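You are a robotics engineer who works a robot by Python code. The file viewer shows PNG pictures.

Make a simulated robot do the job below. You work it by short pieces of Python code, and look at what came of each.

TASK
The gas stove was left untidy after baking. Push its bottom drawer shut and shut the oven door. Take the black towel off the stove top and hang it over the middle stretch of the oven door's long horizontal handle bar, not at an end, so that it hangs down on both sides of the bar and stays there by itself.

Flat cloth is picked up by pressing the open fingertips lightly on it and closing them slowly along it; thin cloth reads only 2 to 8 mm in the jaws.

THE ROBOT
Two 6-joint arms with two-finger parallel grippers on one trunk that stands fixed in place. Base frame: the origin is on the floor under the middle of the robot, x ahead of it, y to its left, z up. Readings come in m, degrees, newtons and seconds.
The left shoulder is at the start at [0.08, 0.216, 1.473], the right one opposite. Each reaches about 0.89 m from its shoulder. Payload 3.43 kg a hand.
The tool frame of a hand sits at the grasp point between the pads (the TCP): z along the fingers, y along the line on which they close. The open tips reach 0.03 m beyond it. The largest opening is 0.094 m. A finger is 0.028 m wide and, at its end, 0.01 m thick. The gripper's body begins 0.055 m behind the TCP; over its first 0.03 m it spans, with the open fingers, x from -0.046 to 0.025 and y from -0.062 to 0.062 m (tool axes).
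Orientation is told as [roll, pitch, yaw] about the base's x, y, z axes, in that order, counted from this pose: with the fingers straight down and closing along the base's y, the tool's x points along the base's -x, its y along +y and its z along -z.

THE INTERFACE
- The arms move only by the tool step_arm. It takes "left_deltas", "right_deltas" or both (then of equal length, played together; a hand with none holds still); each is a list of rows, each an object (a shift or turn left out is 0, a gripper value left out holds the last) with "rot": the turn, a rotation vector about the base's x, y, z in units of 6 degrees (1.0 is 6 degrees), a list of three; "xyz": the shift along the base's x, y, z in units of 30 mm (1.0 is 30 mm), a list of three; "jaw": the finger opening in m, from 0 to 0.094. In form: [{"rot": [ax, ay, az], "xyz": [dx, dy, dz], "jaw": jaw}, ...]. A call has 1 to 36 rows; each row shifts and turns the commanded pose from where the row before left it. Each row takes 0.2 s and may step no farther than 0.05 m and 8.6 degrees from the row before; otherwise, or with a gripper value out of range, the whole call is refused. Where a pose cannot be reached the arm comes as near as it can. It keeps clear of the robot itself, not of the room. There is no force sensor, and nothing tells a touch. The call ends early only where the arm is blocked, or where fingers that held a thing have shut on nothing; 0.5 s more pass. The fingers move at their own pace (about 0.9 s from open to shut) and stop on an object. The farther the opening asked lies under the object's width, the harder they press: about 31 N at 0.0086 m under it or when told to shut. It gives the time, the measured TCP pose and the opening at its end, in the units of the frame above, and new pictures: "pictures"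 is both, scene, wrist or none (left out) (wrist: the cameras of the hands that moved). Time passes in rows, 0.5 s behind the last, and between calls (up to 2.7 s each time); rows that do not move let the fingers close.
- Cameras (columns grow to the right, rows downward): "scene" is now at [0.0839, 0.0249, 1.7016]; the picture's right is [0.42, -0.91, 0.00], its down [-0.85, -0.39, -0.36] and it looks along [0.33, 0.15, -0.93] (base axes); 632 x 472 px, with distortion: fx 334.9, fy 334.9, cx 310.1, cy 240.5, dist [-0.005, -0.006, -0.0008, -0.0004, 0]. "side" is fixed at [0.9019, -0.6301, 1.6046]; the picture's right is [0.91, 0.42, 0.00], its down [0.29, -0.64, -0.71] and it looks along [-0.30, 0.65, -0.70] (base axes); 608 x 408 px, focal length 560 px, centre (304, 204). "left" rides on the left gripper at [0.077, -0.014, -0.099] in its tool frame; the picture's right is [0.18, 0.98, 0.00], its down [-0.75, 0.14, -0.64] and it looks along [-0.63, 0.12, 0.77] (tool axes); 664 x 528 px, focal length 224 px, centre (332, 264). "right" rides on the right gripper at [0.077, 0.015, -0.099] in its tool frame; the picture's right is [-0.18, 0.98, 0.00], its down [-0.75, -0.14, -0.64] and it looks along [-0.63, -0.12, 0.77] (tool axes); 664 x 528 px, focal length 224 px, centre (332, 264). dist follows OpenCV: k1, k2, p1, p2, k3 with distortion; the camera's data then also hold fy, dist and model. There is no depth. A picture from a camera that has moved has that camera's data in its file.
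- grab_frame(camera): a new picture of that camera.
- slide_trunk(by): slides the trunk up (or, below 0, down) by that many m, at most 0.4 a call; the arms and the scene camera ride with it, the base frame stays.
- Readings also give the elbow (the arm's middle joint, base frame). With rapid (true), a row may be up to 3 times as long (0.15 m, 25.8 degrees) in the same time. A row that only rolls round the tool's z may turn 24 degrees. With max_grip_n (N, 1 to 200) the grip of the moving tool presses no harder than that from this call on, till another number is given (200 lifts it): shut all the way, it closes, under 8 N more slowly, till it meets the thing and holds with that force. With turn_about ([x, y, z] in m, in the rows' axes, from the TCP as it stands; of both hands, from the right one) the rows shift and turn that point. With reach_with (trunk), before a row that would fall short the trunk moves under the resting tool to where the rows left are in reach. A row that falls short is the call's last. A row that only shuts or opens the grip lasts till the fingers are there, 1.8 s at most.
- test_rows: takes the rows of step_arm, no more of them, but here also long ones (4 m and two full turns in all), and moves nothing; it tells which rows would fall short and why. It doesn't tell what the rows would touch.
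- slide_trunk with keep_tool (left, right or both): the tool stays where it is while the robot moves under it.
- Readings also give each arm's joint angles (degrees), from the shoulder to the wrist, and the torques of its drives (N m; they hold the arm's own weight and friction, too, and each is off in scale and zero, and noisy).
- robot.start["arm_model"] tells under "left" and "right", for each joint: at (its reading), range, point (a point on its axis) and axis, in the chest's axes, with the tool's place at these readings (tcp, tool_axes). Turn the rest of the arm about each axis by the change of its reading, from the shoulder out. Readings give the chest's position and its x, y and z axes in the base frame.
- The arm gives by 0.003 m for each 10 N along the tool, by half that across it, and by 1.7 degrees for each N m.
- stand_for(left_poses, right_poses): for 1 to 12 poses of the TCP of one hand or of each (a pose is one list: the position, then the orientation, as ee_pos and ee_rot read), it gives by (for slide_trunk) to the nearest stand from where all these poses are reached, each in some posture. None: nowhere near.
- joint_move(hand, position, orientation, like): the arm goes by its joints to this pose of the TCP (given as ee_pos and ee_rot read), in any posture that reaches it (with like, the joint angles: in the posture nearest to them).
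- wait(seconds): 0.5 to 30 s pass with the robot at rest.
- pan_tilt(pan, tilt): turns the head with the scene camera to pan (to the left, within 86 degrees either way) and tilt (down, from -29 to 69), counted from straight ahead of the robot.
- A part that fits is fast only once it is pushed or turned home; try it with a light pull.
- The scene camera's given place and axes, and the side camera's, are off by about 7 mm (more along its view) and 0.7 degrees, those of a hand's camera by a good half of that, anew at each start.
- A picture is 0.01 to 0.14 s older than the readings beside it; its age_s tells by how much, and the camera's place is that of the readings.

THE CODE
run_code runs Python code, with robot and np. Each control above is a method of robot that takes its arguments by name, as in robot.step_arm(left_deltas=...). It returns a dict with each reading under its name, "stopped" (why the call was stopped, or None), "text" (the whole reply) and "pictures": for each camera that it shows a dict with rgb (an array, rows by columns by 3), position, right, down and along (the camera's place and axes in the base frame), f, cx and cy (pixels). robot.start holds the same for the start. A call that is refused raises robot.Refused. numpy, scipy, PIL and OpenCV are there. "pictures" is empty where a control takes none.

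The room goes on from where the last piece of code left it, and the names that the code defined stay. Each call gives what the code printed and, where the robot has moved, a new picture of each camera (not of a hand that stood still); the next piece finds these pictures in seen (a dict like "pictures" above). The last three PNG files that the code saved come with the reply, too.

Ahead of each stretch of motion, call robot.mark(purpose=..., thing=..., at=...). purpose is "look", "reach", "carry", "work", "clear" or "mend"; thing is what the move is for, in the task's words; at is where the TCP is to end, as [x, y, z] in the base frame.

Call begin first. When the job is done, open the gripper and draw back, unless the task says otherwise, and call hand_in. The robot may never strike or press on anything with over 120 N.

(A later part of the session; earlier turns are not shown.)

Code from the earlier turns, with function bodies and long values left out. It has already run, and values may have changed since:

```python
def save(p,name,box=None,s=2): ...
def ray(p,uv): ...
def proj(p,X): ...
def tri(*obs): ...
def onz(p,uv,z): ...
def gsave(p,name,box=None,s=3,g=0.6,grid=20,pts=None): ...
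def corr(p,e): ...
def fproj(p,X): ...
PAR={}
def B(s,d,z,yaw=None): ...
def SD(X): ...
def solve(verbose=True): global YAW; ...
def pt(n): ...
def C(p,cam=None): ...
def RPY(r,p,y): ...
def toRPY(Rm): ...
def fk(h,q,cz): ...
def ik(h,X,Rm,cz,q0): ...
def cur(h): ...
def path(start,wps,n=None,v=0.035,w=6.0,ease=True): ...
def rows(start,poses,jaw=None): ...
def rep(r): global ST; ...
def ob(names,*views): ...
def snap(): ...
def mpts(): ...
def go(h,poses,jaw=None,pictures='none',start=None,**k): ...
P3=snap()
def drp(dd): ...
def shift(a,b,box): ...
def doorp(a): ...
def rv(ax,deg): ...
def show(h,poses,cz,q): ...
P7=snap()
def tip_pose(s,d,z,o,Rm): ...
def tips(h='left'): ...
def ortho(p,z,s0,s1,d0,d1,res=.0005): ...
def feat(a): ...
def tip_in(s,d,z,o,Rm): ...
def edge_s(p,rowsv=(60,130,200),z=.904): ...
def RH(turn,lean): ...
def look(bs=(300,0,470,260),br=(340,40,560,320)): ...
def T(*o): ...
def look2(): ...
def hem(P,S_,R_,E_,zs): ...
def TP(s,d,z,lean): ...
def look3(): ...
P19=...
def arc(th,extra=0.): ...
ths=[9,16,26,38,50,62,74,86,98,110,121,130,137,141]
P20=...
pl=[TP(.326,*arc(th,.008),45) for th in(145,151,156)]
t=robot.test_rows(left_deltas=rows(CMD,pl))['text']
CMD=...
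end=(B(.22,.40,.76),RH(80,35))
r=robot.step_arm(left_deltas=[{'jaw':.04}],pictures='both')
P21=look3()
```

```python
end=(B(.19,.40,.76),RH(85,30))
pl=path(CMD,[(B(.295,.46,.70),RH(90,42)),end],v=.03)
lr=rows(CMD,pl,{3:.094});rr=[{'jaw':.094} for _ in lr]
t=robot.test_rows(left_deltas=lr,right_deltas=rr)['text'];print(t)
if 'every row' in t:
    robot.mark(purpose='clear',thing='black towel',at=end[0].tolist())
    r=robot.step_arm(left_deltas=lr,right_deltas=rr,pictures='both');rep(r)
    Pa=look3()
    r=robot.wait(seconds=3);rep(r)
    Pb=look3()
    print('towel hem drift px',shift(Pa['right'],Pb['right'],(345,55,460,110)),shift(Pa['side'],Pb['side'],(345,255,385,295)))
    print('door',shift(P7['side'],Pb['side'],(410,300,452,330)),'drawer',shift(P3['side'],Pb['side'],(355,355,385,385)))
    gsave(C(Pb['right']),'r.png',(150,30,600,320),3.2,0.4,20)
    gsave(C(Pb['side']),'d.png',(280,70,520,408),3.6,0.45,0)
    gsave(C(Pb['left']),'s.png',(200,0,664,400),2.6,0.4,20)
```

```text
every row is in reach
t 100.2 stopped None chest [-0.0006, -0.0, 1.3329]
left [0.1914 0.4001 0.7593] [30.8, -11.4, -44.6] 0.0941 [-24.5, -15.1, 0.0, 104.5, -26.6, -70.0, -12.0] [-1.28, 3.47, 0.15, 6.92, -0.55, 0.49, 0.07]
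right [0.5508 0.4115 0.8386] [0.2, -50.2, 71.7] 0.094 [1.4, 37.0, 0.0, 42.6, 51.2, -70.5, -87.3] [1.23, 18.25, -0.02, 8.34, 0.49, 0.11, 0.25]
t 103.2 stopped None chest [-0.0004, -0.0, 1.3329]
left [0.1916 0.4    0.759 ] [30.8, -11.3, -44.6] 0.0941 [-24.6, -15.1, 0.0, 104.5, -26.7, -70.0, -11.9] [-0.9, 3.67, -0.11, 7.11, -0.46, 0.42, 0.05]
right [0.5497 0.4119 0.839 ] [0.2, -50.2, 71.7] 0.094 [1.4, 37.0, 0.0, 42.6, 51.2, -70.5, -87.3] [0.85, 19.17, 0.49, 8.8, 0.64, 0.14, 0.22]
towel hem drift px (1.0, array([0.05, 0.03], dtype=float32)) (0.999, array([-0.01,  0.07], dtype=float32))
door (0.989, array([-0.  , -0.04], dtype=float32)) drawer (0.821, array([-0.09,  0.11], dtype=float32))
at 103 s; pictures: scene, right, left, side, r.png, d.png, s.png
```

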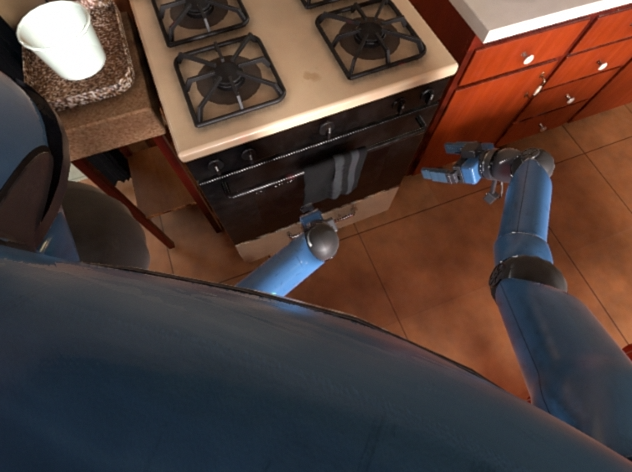

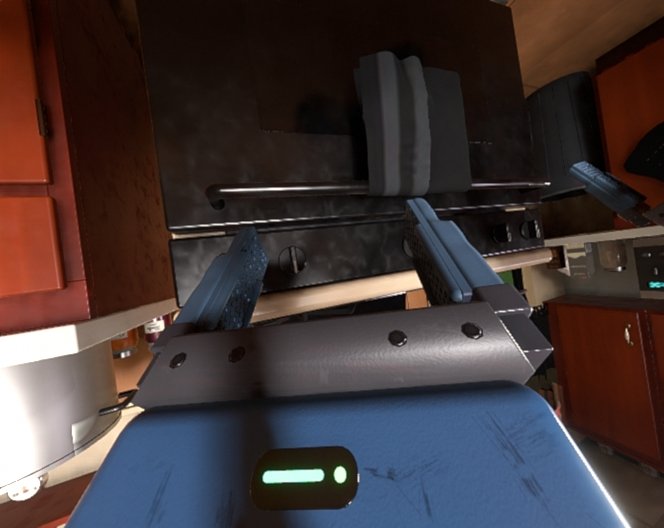

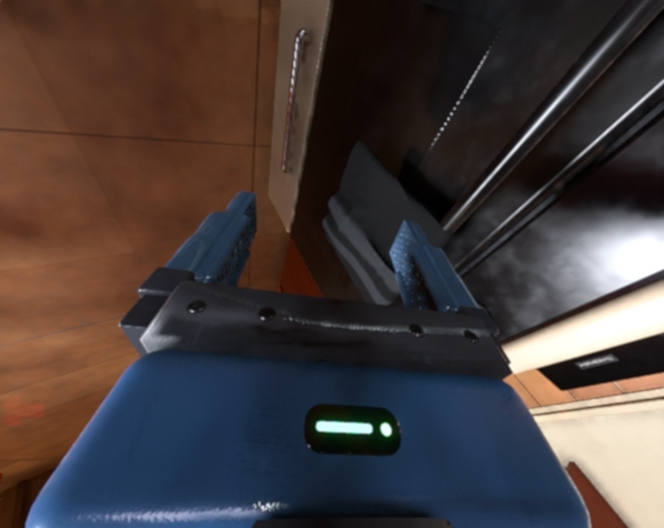

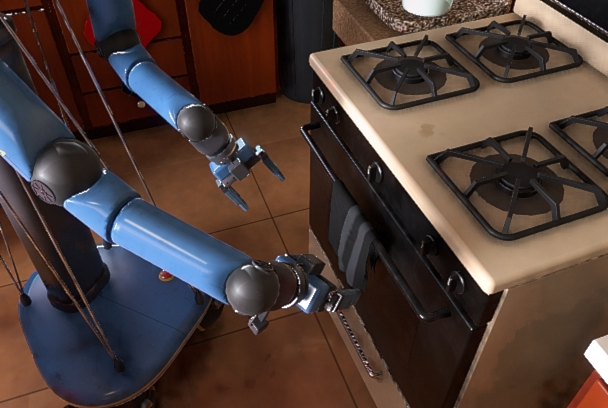

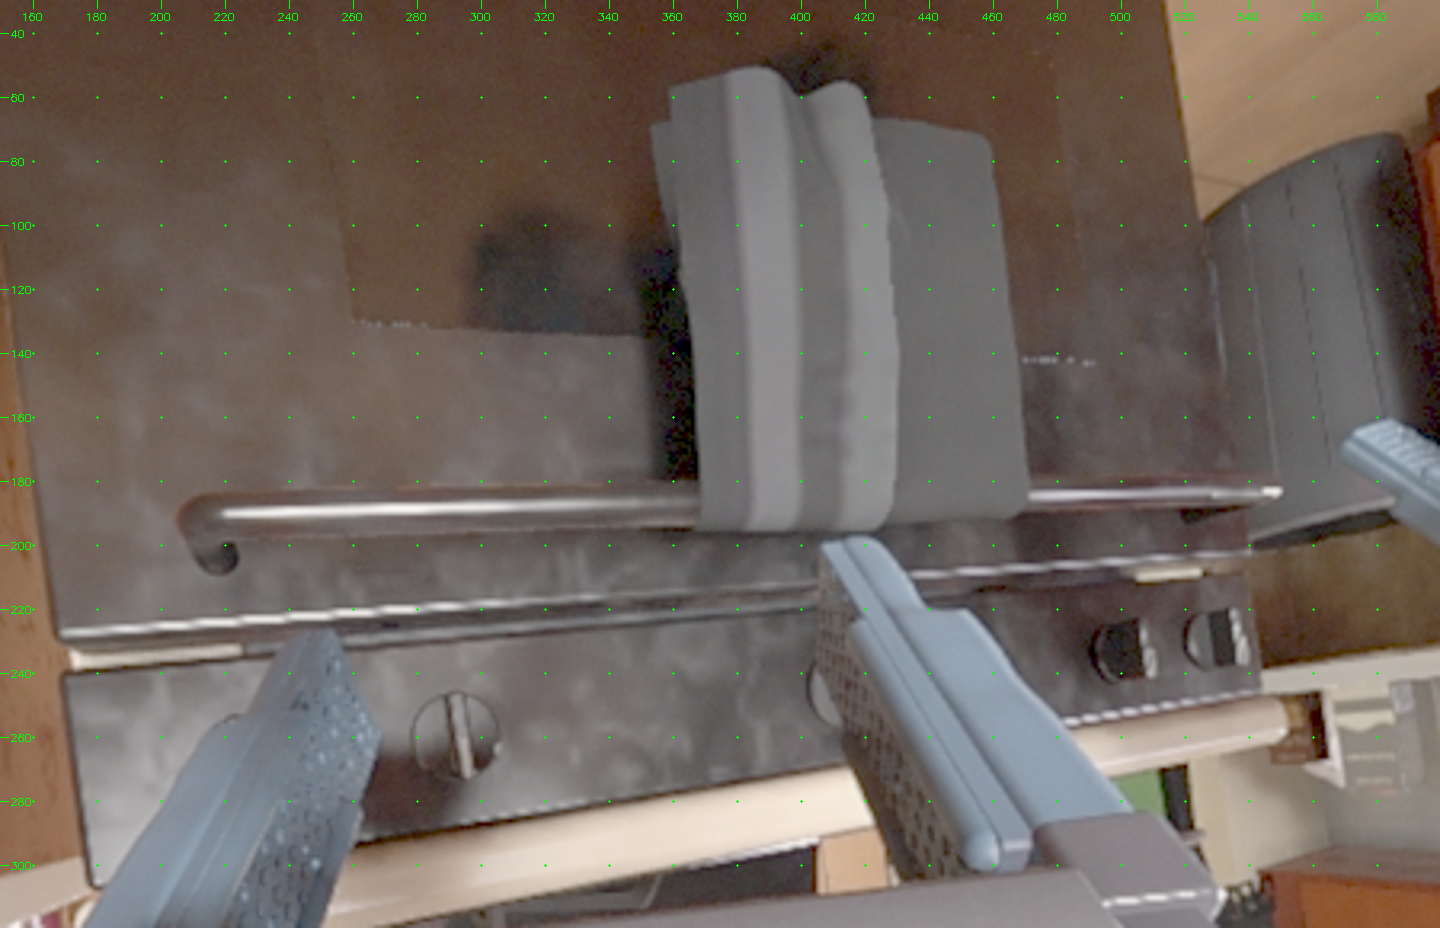

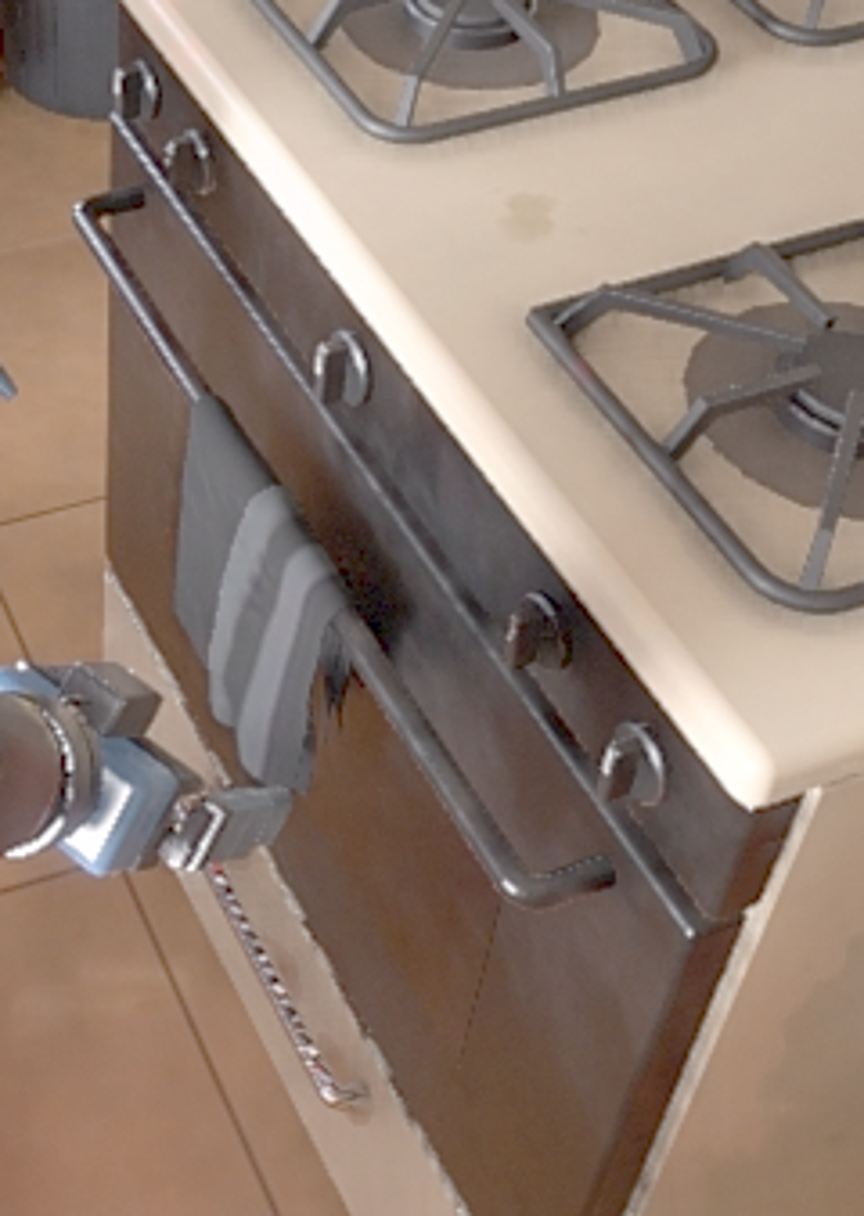

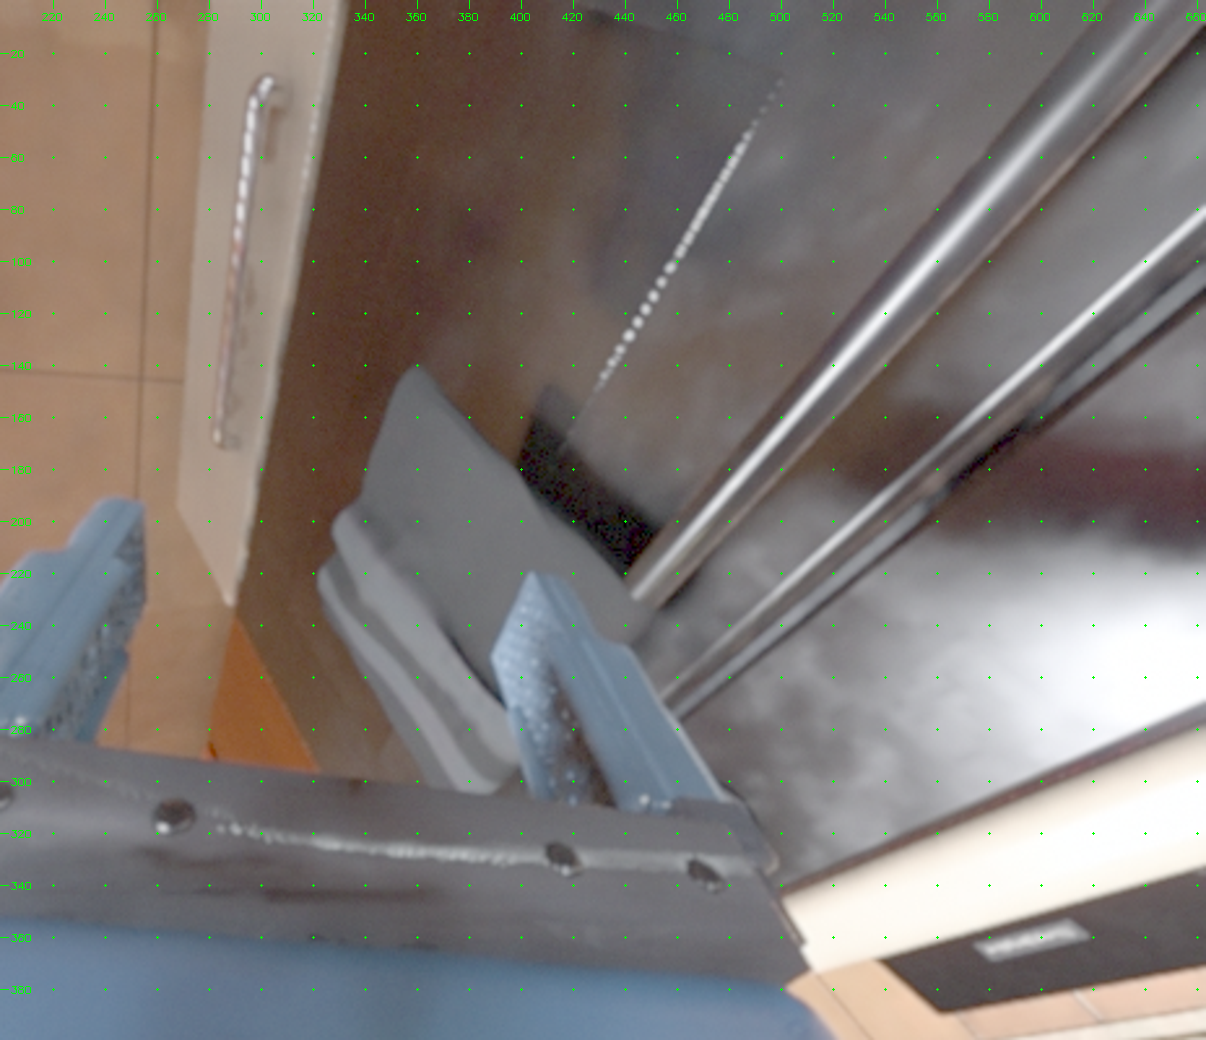

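```python
def ond(p,uv,dd):
    o,d=ray(p,uv);t=(dd-SD(o)[1])/SD(d)[1];return SD(o+t*d).round(3)
print('on bar',ond(C(Pb['right']),(368,187),.574),ond(C(Pb['right']),(471,184),.574),'bar',PAR['hL'],PAR['hR'])
print('front corner just after release');T((C(P21['right']),(353.5,73.5)),(C(P21['side']),(373,286.5)))
print('now');T((C(Pb['right']),(459,73)),(C(Pb['left']),(360,139.5)));print(ond(C(Pb['right']),(359,57),.57))
Pc=look3()
print(shift(Pa['right'],Pc['right'],(345,45,460,110)),shift(Pa['right'],Pc['right'],(195,170,300,215)))
gsave(C(Pc['side']),'d.png',(320,170,400,300),9,0.35,10)
```

```text
on bar [0.426 0.574 0.741] [0.23  0.574 0.74 ] bar 0.005299700097327979 0.6281132224160643
front corner just after release
[0.407 0.602 0.551] [[0.1, 0.1], [0.0, 0.1]]
now
[0.221 0.573 0.55 ] [[-0.3, 0.7], [-0.6, -0.3]]
[0.412 0.57  0.555]
(1.0, array([0.06, 0.02], dtype=float32)) (0.999, array([0.02, 0.04], dtype=float32))
at 103 s; pictures: r.png, s.png, d.png
```

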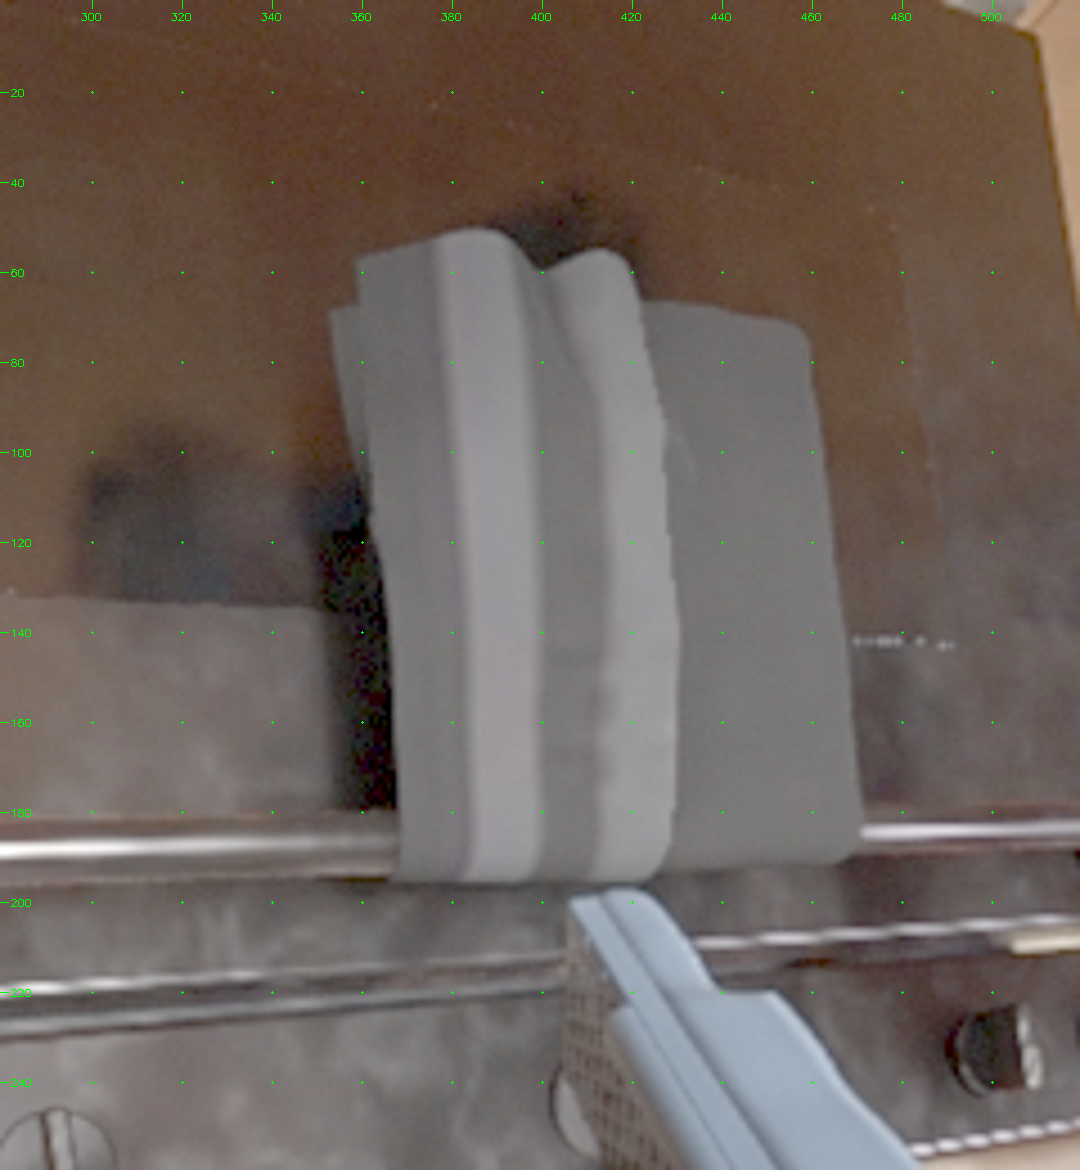

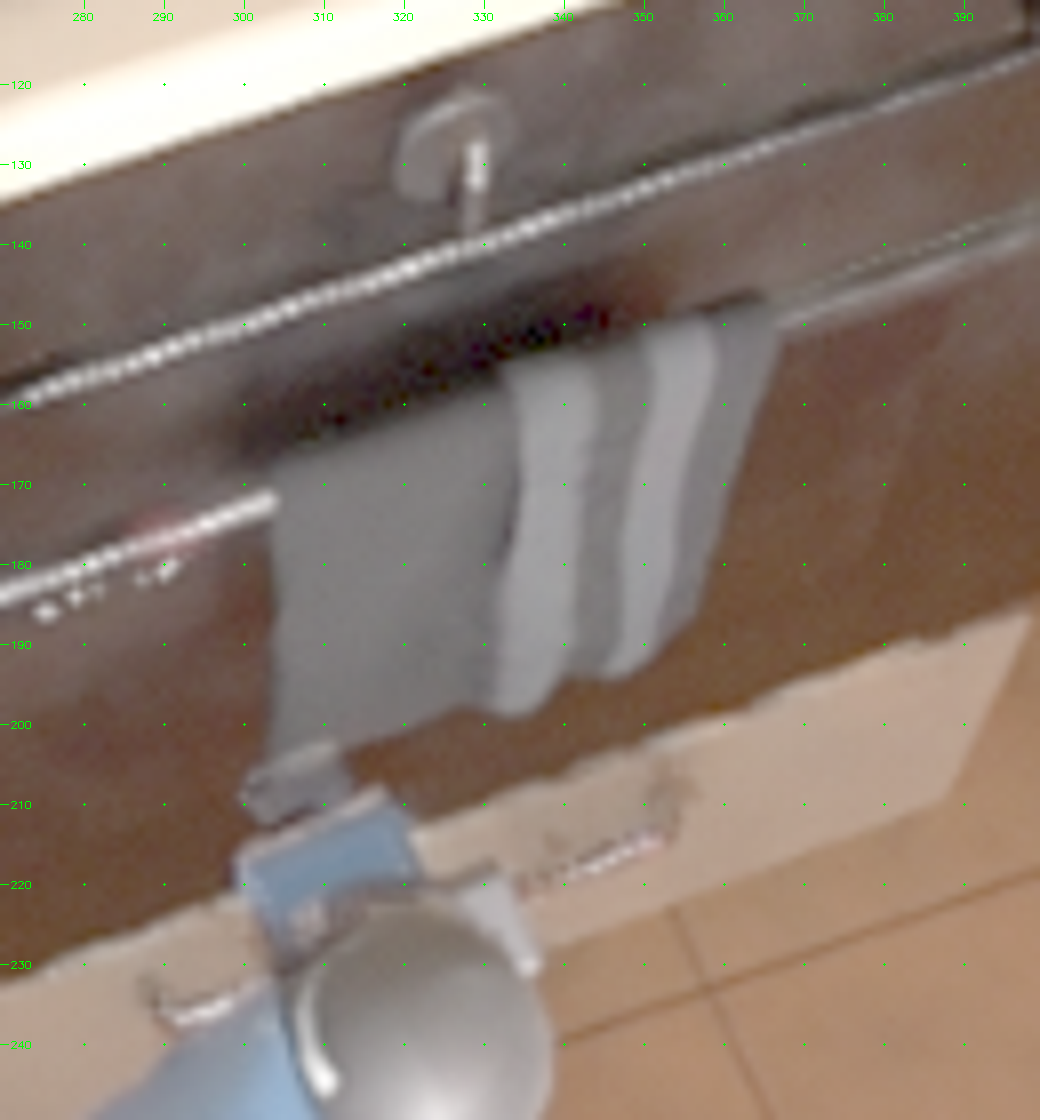

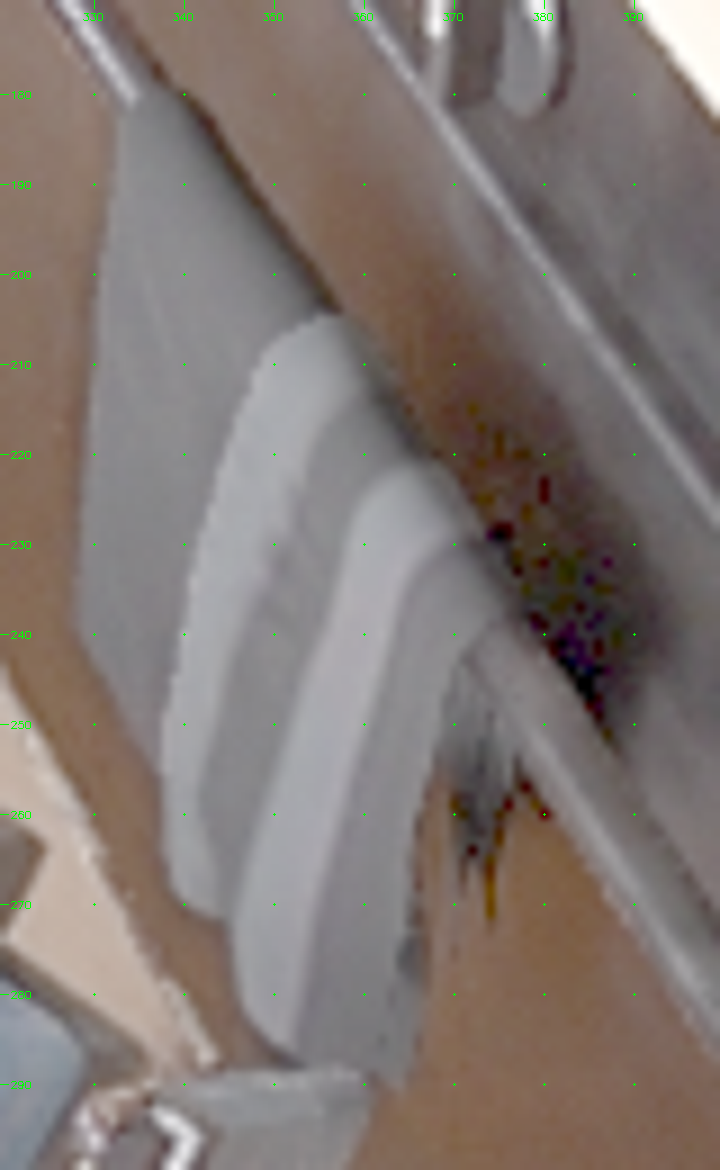

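Request:
hand_in()

```text
Handed in.
```

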